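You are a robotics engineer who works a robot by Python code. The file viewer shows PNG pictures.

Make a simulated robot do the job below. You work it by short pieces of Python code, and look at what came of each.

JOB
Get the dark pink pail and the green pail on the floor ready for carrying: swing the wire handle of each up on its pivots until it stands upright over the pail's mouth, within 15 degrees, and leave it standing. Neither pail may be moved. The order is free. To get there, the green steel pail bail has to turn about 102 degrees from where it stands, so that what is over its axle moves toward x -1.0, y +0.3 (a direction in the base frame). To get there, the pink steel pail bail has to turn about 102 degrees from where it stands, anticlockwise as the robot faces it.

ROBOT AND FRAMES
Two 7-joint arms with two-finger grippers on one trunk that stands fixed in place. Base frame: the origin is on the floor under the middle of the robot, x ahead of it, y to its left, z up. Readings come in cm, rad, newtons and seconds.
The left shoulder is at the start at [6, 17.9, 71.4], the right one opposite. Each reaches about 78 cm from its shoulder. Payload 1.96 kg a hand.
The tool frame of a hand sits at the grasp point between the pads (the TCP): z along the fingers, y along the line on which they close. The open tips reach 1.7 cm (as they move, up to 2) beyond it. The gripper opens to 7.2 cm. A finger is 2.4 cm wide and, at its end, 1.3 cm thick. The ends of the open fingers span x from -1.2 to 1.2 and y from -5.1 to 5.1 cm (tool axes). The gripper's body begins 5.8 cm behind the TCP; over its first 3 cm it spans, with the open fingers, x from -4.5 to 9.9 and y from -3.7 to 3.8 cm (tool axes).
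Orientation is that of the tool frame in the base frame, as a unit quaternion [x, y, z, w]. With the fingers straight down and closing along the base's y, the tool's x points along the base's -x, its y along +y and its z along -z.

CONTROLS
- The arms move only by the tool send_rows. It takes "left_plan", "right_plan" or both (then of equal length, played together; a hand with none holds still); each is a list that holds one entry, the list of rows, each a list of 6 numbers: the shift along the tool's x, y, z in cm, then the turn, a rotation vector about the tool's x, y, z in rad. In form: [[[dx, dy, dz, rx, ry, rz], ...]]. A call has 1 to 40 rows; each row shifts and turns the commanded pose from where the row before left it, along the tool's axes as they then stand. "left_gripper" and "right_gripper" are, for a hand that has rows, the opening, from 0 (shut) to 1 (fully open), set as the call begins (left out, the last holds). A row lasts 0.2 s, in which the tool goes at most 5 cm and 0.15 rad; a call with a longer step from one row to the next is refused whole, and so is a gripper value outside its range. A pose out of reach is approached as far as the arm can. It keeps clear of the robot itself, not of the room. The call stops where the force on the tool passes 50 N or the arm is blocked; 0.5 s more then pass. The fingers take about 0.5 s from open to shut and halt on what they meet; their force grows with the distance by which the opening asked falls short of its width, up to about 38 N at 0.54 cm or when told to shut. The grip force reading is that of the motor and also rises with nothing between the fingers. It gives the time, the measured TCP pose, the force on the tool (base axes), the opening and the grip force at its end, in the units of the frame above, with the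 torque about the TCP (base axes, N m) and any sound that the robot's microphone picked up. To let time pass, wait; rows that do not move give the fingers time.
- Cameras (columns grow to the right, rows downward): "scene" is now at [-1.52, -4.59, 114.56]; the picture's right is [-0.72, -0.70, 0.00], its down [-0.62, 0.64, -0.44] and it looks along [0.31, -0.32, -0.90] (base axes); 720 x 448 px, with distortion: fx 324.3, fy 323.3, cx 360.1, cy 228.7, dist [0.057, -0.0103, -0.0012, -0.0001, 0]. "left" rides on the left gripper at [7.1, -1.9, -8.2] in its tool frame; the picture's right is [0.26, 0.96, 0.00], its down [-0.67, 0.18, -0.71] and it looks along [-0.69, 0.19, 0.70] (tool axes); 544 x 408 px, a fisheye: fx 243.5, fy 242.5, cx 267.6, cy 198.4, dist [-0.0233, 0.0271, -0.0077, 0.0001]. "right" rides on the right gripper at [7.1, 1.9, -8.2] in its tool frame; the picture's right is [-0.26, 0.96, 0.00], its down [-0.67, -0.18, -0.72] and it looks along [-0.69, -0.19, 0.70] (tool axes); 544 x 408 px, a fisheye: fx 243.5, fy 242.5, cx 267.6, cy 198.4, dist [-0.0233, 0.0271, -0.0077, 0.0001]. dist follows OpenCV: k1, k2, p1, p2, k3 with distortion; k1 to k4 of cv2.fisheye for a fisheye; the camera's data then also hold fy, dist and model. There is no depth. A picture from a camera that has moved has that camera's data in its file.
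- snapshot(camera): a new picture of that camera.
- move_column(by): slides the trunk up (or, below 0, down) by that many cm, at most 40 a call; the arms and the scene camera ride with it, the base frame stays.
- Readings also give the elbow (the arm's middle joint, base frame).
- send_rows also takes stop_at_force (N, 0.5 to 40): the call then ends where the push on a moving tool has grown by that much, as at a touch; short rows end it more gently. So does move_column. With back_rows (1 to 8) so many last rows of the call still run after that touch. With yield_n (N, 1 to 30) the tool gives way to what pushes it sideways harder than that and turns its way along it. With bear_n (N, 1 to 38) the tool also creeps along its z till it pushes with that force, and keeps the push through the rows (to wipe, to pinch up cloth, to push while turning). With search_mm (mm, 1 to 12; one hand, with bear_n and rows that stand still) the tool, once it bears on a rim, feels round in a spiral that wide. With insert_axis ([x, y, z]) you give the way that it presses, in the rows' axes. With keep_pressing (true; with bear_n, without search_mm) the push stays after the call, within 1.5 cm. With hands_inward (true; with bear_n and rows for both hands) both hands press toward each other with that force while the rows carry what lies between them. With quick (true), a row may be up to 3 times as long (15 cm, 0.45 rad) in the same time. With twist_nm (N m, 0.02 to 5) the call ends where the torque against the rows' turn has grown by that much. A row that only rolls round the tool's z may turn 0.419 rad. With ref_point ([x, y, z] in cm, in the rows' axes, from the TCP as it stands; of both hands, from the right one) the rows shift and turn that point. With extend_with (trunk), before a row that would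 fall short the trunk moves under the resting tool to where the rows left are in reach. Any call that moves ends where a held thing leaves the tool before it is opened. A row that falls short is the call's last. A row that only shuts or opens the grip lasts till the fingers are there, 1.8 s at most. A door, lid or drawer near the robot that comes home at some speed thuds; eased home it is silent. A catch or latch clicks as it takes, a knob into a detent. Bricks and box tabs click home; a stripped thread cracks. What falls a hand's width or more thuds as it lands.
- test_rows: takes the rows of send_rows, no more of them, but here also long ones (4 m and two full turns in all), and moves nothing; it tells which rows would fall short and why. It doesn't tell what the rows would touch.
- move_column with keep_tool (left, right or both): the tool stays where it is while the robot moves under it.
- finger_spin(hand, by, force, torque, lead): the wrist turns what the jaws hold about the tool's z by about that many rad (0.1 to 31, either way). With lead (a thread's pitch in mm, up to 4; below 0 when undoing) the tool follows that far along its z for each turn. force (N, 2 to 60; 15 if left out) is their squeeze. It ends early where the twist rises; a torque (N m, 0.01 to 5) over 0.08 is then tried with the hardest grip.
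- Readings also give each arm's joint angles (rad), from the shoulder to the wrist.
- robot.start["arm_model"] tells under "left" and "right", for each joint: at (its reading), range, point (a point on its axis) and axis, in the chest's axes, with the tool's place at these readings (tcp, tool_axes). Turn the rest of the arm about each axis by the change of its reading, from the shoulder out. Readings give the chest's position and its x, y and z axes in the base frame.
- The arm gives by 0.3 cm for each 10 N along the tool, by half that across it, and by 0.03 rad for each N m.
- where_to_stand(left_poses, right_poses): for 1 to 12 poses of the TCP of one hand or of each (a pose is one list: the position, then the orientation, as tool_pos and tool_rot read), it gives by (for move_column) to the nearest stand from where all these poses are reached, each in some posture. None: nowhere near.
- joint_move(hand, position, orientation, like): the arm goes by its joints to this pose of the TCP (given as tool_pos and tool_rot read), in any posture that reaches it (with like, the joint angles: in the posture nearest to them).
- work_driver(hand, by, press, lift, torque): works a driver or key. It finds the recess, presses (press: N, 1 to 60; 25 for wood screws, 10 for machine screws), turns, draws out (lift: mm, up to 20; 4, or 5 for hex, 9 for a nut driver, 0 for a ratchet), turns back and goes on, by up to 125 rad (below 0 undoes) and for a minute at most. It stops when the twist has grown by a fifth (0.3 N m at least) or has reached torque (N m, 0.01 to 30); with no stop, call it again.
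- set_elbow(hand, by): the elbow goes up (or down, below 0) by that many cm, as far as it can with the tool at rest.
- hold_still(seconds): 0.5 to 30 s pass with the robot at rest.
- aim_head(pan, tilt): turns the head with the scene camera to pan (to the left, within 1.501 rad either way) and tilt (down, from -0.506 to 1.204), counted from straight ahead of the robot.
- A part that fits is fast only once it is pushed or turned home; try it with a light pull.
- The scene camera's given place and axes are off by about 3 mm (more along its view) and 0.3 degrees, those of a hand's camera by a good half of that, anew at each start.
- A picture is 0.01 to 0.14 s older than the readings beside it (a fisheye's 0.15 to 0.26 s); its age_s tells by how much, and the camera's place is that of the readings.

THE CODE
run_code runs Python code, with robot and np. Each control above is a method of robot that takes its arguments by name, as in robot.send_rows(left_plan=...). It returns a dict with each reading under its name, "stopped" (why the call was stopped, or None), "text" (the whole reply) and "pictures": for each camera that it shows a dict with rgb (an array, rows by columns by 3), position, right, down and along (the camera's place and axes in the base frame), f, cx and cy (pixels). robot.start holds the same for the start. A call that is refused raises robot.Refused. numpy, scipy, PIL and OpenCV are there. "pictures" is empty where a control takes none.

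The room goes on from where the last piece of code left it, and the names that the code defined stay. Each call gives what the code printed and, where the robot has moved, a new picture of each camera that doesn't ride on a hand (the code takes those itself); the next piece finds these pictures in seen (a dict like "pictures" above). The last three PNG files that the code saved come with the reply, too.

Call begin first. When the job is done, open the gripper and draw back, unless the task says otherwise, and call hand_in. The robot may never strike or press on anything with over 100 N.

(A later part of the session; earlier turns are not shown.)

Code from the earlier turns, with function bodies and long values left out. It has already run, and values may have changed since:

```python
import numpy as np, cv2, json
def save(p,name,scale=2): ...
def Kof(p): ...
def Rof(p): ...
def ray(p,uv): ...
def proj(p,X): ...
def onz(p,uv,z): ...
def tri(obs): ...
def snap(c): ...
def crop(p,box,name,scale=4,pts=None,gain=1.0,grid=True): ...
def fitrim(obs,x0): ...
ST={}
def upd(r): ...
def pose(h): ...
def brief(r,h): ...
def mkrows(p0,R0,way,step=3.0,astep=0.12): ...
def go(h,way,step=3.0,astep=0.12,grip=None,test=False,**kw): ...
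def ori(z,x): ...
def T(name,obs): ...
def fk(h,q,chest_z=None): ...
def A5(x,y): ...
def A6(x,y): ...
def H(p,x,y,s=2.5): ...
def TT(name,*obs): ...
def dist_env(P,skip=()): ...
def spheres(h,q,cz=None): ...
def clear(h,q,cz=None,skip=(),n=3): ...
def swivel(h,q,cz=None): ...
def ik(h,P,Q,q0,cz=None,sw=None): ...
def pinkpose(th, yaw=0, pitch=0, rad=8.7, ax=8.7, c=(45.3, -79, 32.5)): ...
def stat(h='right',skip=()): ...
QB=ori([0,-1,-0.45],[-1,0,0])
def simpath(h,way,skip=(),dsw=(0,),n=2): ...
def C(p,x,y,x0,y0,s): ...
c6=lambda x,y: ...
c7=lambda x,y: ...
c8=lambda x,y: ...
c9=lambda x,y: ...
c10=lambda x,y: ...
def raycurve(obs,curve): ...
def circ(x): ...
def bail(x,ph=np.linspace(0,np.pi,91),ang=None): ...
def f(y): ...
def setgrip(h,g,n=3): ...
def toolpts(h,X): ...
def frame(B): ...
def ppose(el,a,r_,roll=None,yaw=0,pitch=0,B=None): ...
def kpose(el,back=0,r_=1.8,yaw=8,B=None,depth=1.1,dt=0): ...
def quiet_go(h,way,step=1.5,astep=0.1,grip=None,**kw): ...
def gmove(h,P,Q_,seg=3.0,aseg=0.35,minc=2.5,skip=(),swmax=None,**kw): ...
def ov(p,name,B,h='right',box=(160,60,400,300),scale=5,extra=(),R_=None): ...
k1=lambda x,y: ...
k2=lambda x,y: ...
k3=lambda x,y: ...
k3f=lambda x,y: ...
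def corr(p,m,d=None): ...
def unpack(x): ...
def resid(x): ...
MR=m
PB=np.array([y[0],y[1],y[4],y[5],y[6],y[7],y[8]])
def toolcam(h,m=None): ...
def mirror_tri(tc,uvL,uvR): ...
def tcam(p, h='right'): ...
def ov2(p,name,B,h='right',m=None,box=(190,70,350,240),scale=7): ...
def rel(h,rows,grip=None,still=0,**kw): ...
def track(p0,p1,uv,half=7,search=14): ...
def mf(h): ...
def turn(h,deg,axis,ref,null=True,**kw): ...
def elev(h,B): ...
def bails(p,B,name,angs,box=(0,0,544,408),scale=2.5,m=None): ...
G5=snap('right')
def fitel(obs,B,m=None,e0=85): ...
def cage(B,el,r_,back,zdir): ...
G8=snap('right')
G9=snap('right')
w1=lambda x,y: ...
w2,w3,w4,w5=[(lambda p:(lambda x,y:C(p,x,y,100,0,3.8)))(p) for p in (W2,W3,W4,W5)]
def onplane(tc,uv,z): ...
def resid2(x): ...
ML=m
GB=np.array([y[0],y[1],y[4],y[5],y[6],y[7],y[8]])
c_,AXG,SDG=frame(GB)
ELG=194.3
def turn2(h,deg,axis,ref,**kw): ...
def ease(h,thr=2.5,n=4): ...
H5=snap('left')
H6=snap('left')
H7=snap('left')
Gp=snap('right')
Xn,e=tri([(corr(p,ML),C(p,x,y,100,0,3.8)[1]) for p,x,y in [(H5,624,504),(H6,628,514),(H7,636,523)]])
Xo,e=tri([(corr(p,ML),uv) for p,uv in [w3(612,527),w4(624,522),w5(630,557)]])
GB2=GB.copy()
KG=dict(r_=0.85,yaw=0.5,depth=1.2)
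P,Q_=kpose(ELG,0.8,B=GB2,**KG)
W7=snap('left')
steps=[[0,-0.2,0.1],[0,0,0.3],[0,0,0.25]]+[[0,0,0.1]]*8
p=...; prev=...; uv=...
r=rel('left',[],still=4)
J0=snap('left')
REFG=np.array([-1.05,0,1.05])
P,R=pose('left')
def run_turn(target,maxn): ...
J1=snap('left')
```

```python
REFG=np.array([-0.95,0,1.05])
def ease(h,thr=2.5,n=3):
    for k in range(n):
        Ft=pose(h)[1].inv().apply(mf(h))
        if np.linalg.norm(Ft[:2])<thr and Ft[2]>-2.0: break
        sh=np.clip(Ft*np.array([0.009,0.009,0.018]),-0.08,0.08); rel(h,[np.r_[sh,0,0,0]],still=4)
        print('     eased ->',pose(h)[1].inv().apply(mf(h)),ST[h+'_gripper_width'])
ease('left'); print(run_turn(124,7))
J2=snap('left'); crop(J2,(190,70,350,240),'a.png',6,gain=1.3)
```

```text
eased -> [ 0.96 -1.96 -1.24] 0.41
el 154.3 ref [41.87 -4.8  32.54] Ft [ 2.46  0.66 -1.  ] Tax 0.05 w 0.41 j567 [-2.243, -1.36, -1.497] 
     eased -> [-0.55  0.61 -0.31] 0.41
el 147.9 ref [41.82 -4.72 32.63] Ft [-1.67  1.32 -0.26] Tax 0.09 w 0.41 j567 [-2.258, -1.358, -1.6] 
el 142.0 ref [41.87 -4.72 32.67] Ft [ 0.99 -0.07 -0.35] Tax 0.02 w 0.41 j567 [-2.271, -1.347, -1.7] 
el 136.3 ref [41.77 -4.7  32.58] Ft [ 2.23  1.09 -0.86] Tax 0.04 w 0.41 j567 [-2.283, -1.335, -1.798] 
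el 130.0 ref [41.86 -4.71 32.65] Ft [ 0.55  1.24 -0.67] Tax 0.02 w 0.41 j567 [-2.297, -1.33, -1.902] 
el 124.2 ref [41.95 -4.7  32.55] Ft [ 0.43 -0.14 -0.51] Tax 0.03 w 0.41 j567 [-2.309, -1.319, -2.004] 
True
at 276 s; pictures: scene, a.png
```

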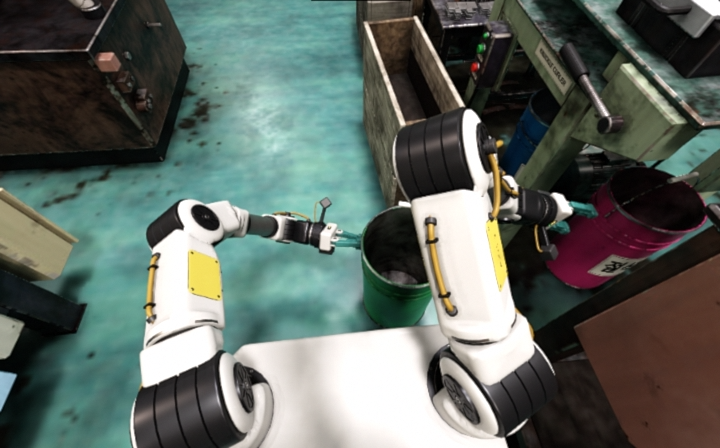

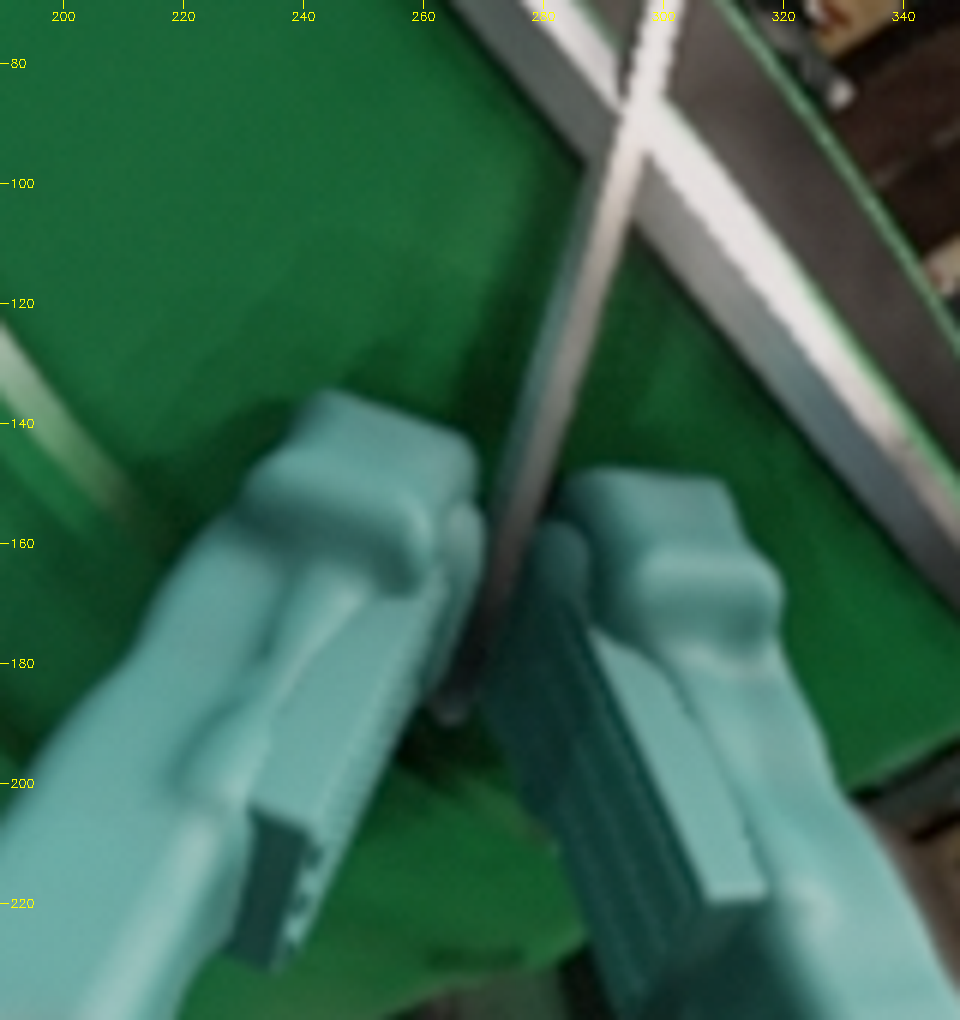

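```python
print(run_turn(90,7))
J3=snap('left'); bails(J3,GB2,'a.png',[90],m=ML); brief(ST,'left')
```

```text
el 118.2 ref [41.78 -4.82 32.58] Ft [ 1.93  0.85 -0.94] Tax 0.01 w 0.41 j567 [-2.323, -1.309, -2.101] 
el 112.0 ref [41.91 -4.73 32.53] Ft [-0.92  1.51 -0.28] Tax 0.04 w 0.41 j567 [-2.339, -1.299, -2.206] 
el 106.2 ref [41.89 -4.66 32.67] Ft [ 0.57 -0.09 -0.57] Tax 0.01 w 0.41 j567 [-2.379, -1.278, -2.292] 
el 100.3 ref [41.86 -4.79 32.67] Ft [ 0.1   0.44 -0.09] Tax -0.01 w 0.41 j567 [-2.395, -1.265, -2.389] 
el 94.0 ref [41.81 -4.78 32.61] Ft [-0.26  2.21 -0.22] Tax 0.02 w 0.41 j567 [-2.412, -1.26, -2.494] 
el 90.3 ref [41.84 -4.78 32.6 ] Ft [-1.17 -0.18 -0.36] Tax -0.0 w 0.41 j567 [-2.423, -1.253, -2.553] 
True
t 283.6 stop None | left [42.15, -3.78, 33.56] [-0.424, 0.569, -0.418, -0.567] F [0.9, -0.6, -1.2] T [0.02, -0.01, 0.01] w 0.41 gf 35.2 
   q [0.401, 1.553, 0.623, 1.379, -2.423, -1.253, -2.553] elb [31.64, 26.65, 58.04] chest 60.36
at 284 s; pictures: scene, a.png
```

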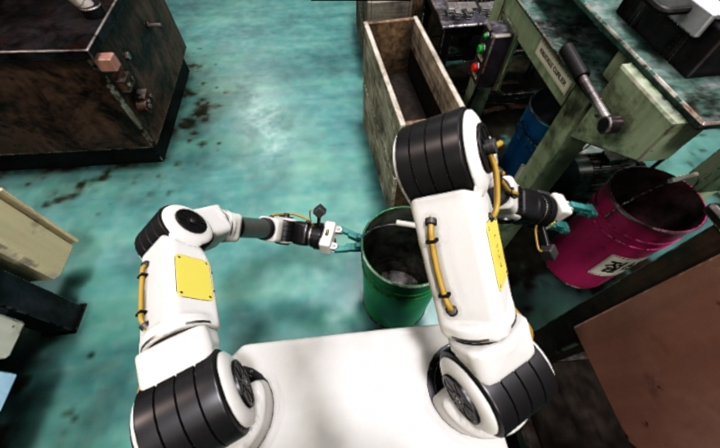

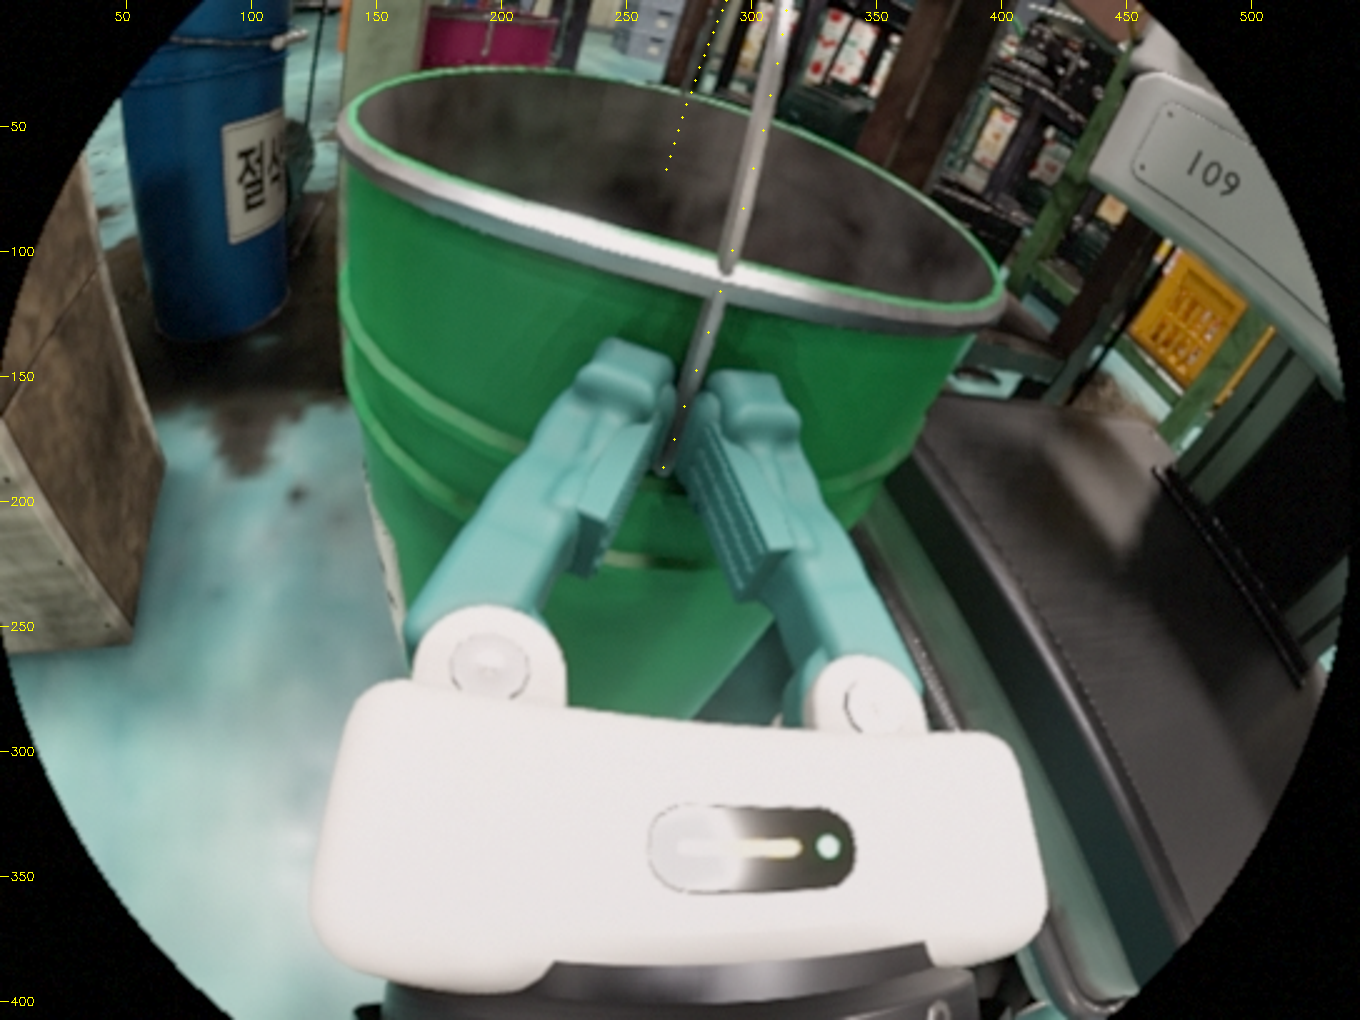

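```python
r=rel('left',[],grip=0.12,still=6); print(r['left_gripper_width'],mf('left'))
r=rel('left',[],grip=0.3,still=8); print(r['left_gripper_width'],mf('left'))
J4=snap('left'); bails(J4,GB2,'a.png',[90],m=ML,box=(180,0,400,220),scale=4)
r=rel('left',[[0,0,-0.5,0,0,0]]*3+[[0,0,-1.5,0,0,0]]*3,still=3)
ok=gmove('left',(47,10,43),ori(-AXG+np.array([0,0,0.05]),[0,0,1]),seg=6)
J5=snap('left'); bails(J5,GB2,'b.png',[90],m=ML)
```

```text
0.79 [ 0.48  0.3  -0.16]
2.19 [0.03 0.02 0.05]
   [44.93, 4.58, 36.89] F [0.1, 0.1, -0.7] sw 38 [(14.2, 'green', 'hand'), (25.9, 'base', 'hand')] j6 -1.456 
   [46.03, 7.44, 39.77] F [0.3, -0.3, -0.8] sw 37 [(17.3, 'green', 'hand'), (28.6, 'base', 'hand')] j6 -1.536 
   [46.89, 10.01, 43.0] F [0.6, 0.0, 0.2] sw 36 [(20.6, 'green', 'hand'), (31.6, 'base', 'hand')] j6 -1.613
at 292 s; pictures: scene, a.png, b.png
```

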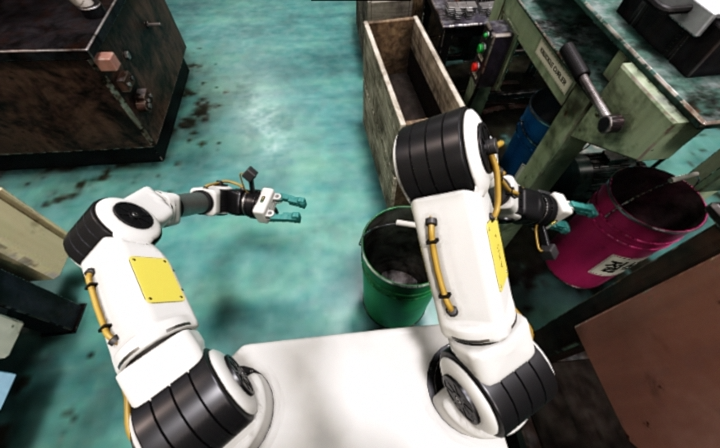

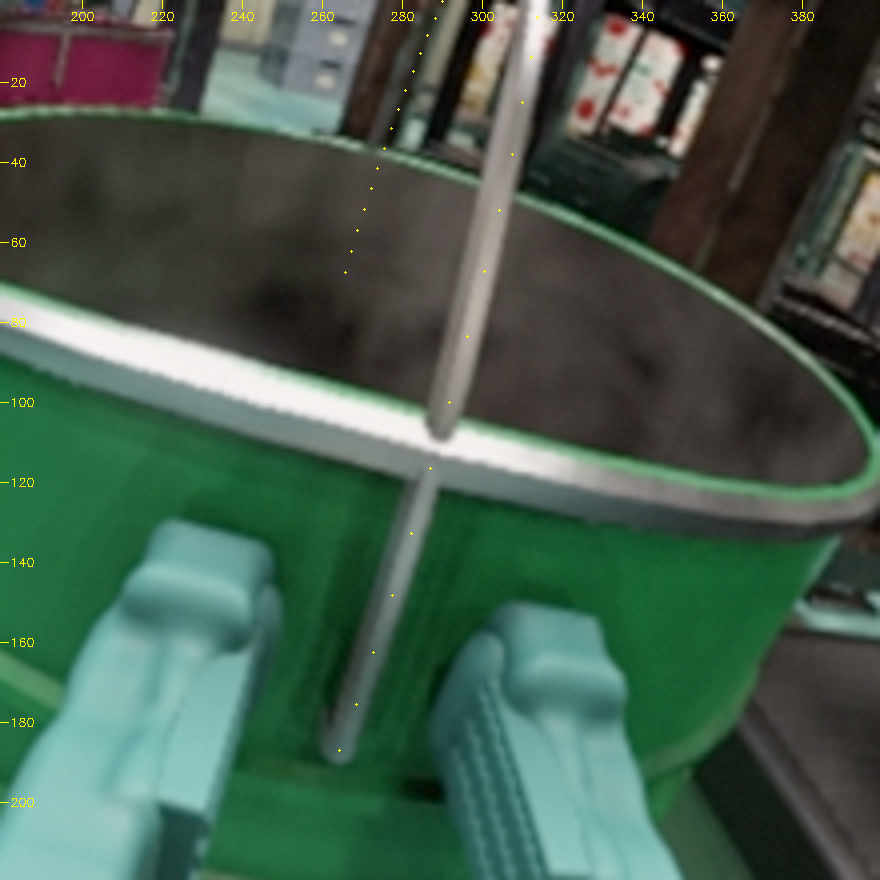

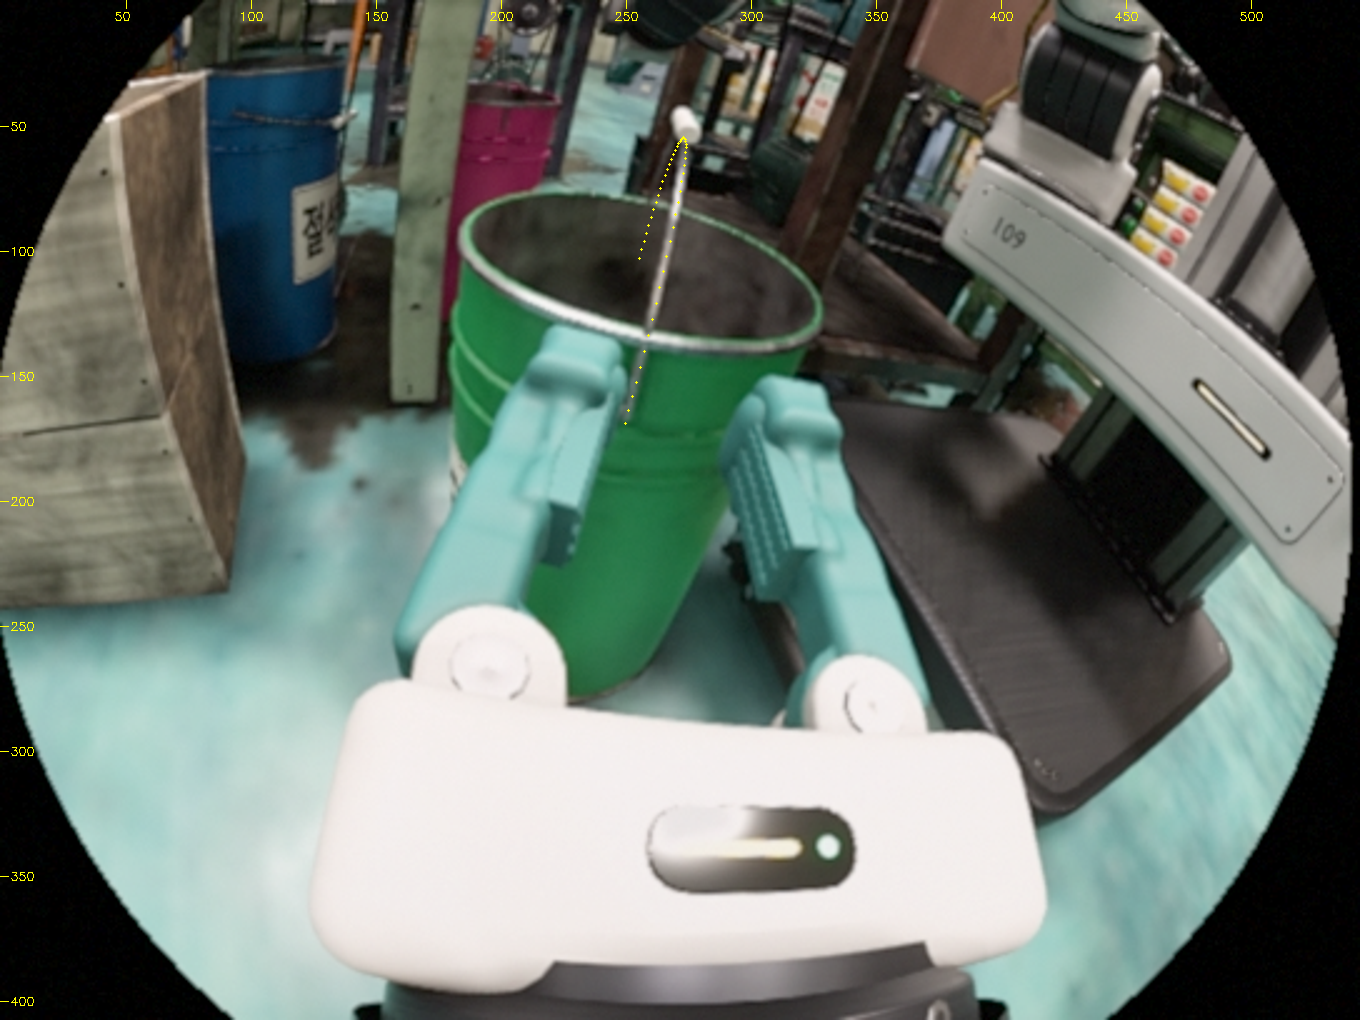

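```python
Xp,e=tri([(corr(p,MR),uv) for p,uv in [C(G8,497,1072,180,0,4.5),H(G9,673,434),C(Gp,760,366,100,0,3.5),H(G5,720,526)]]); print('pink pivot now',Xp,'before',bail(PB,0)[0],e)
ok=gmove('right',(32,-41,53),QB,minc=3)
stat('right')
r=upd(robot.move_column(by=9)); stat('right'); stat('left')
r=upd(robot.send_rows(left_plan=[[[0]*6]*4],right_plan=[[[0]*6]*4],left_gripper=1.0,right_gripper=1.0))
r=upd(robot.hold_still(seconds=20)); print(r['text'])
E1=snap('left'); E2=snap('right')
bails(E1,GB2,'a.png',[75,90,105],m=ML,box=(160,40,400,240),scale=5)
bails(E2,PB,'b.png',[75,90,105],m=MR,box=(200,0,440,200),scale=5)
```

```text
pink pivot now [ 43.6  -68.63  33.  ] before [ 43.67 -69.    32.52] [array([ 0.6, -1.8]), array([-1. ,  1.8]), array([-0.7, -1.9]), array([-1.5,  1.4])]
   [34.19, -46.28, 49.09] F [0.1, 0.7, -0.2] sw 29 [(7.7, 'fleg', 'hand'), (7.9, 'gbr1', 'hand')] j6 0.592 
   [33.41, -44.47, 50.47] F [-0.2, 1.1, -0.2] sw 26 [(7.0, 'fleg', 'hand'), (8.7, 'glever', 'hand')] j6 0.66 
   [32.89, -42.9, 51.69] F [-0.4, 0.7, -0.5] sw 21 [(6.4, 'fleg', 'hand'), (9.3, 'glever', 'hand')] j6 0.744 
   [32.0, -41.0, 53.15] F [0.3, 0.4, 0.2] sw 18 [(5.8, 'fleg', 'hand'), (9.0, 'fplate', 'hand')] j6 0.812 
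   swivel 18 clear [(5.8, 'fleg', 'hand'), (9.0, 'fplate', 'hand'), (10.7, 'glever', 'hand'), (11.7, 'gbr1', 'hand')]
   swivel 19 clear [(5.9, 'fleg', 'hand'), (7.4, 'ftable', 'hand'), (9.1, 'fplate', 'hand'), (9.9, 'glever', 'hand')]
   swivel 36 clear [(23.8, 'green', 'hand'), (36.7, 'wood', 'hand'), (38.4, 'base', 'hand'), (45.1, 'fplate', 'upper')]
time: 318.9
left_tool_pos: [46.89, 10.02, 52.11]
left_tool_rot: [0.411, -0.552, 0.432, 0.583]
left_contact_force: [0.3, 0.1, 0.1]
left_mean force: [-0.01, 0.03, -0.02]
left_wrist_torque: [0.03, 0.0, -0.01]
left_gripper_width: 7.16
left_grasp_force: 0.0
left_joint angles: [0.613, 1.358, 0.597, 1.297, -2.457, -1.614, -2.375]
left_elbow: [29.11, 31.93, 72.23]
right_tool_pos: [32.03, -41.04, 62.04]
right_tool_rot: [0.0, 0.839, -0.544, 0.002]
right_contact_force: [0.0, 0.3, -0.4]
right_mean force: [-0.04, 0.03, -0.02]
right_wrist_torque: [-0.01, -0.01, -0.02]
right_gripper_width: 7.21
right_grasp_force: 0.1
right_joint angles: [-0.831, 0.368, -1.091, 2.449, -1.367, 0.812, 0.965]
right_elbow: [15.9, -11.75, 94.17]
trunk travel left (down, up): [-23.9, 75.1]
chest position: [0.19, -0.02, 69.31]
chest axes: [[1.0, 0.0, -0.0019], [0.0, 1.0, -0.0003], [0.0019, 0.0003, 1.0]]
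head pan, tilt: [-0.098, 1.002]
at 319 s; pictures: scene, a.png, b.png
```

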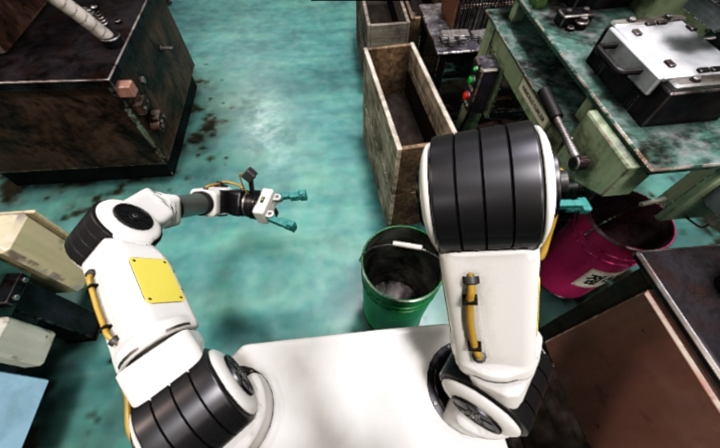

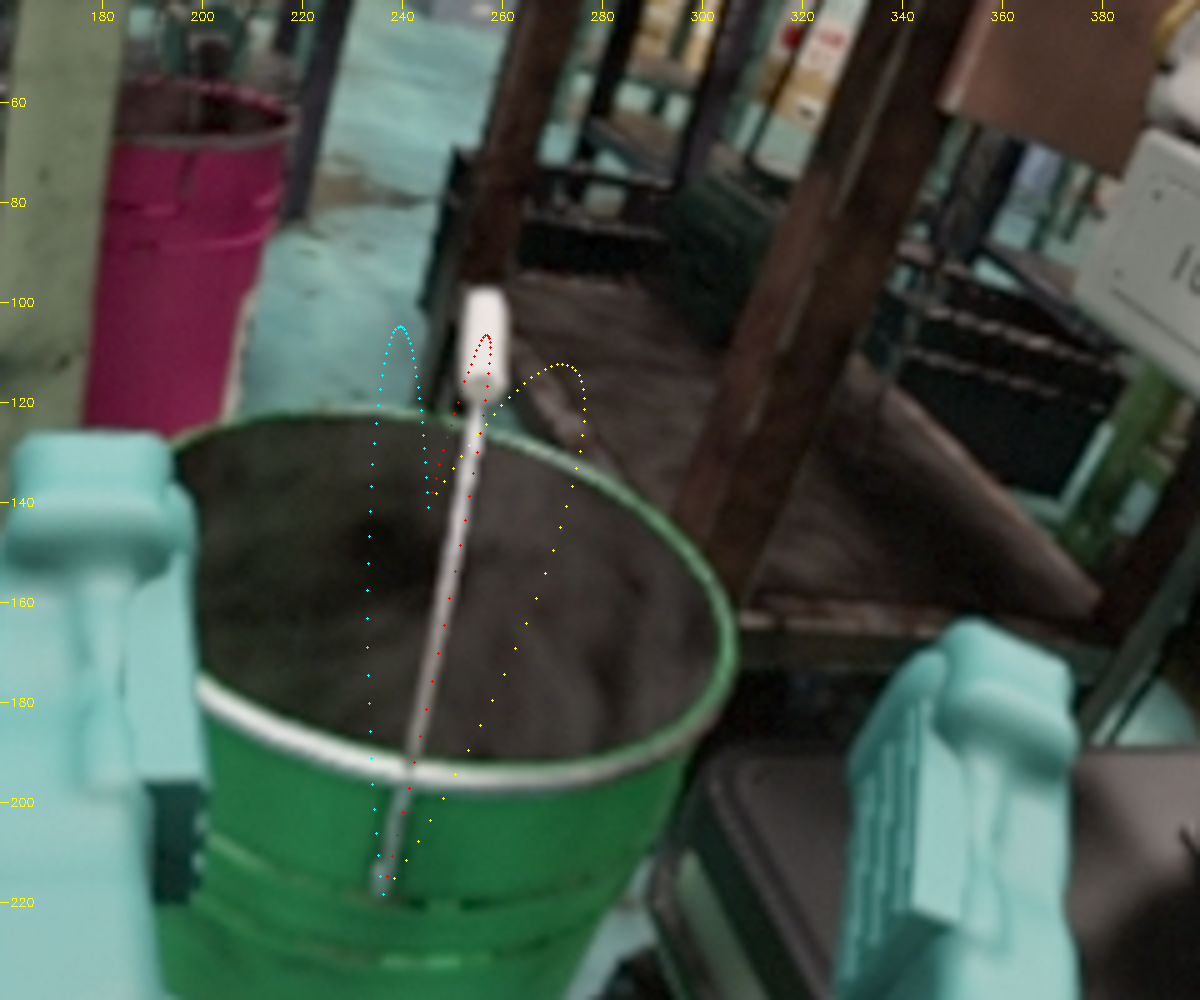

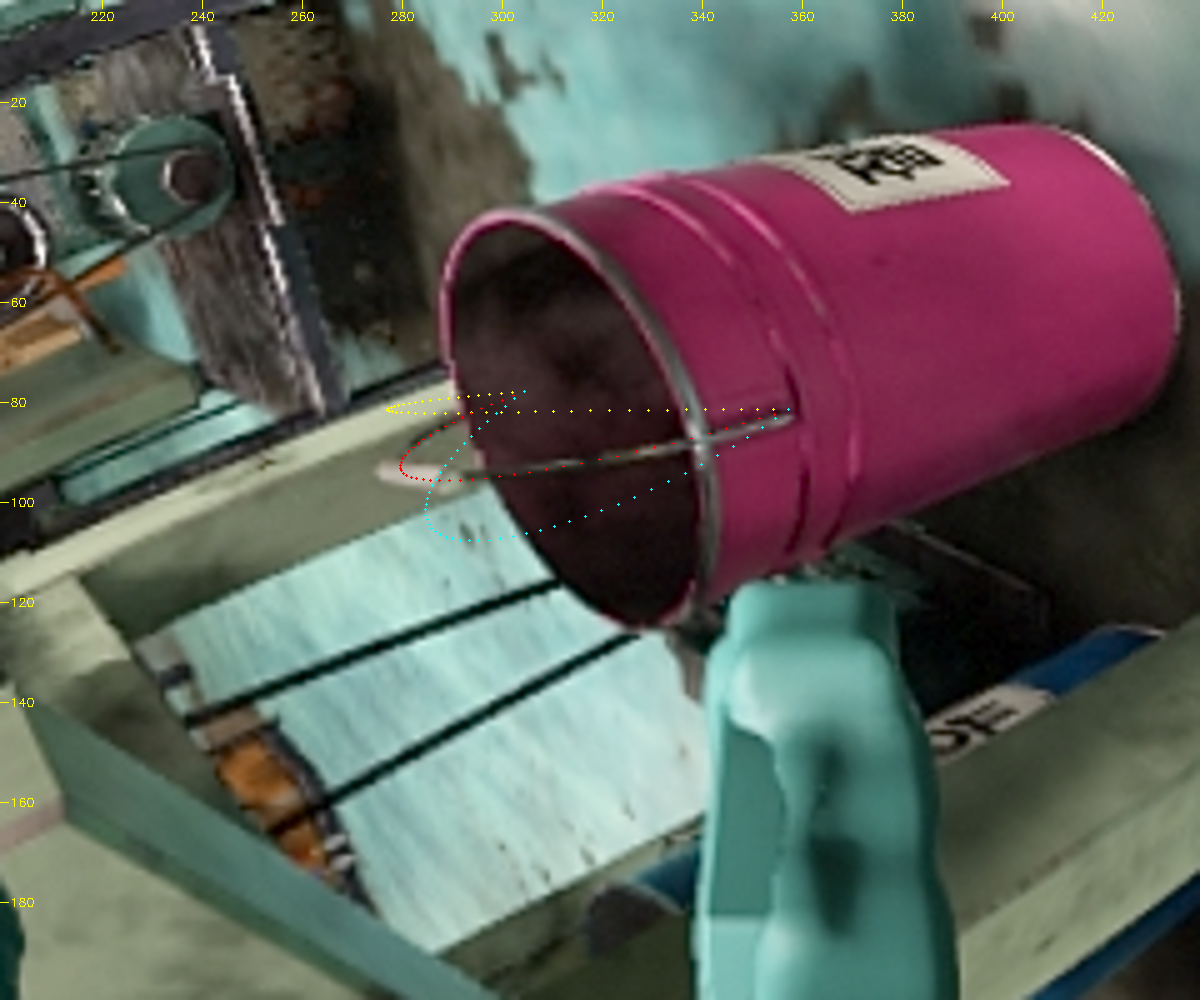

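Request:
hand_in()

```text
Handed in.
```

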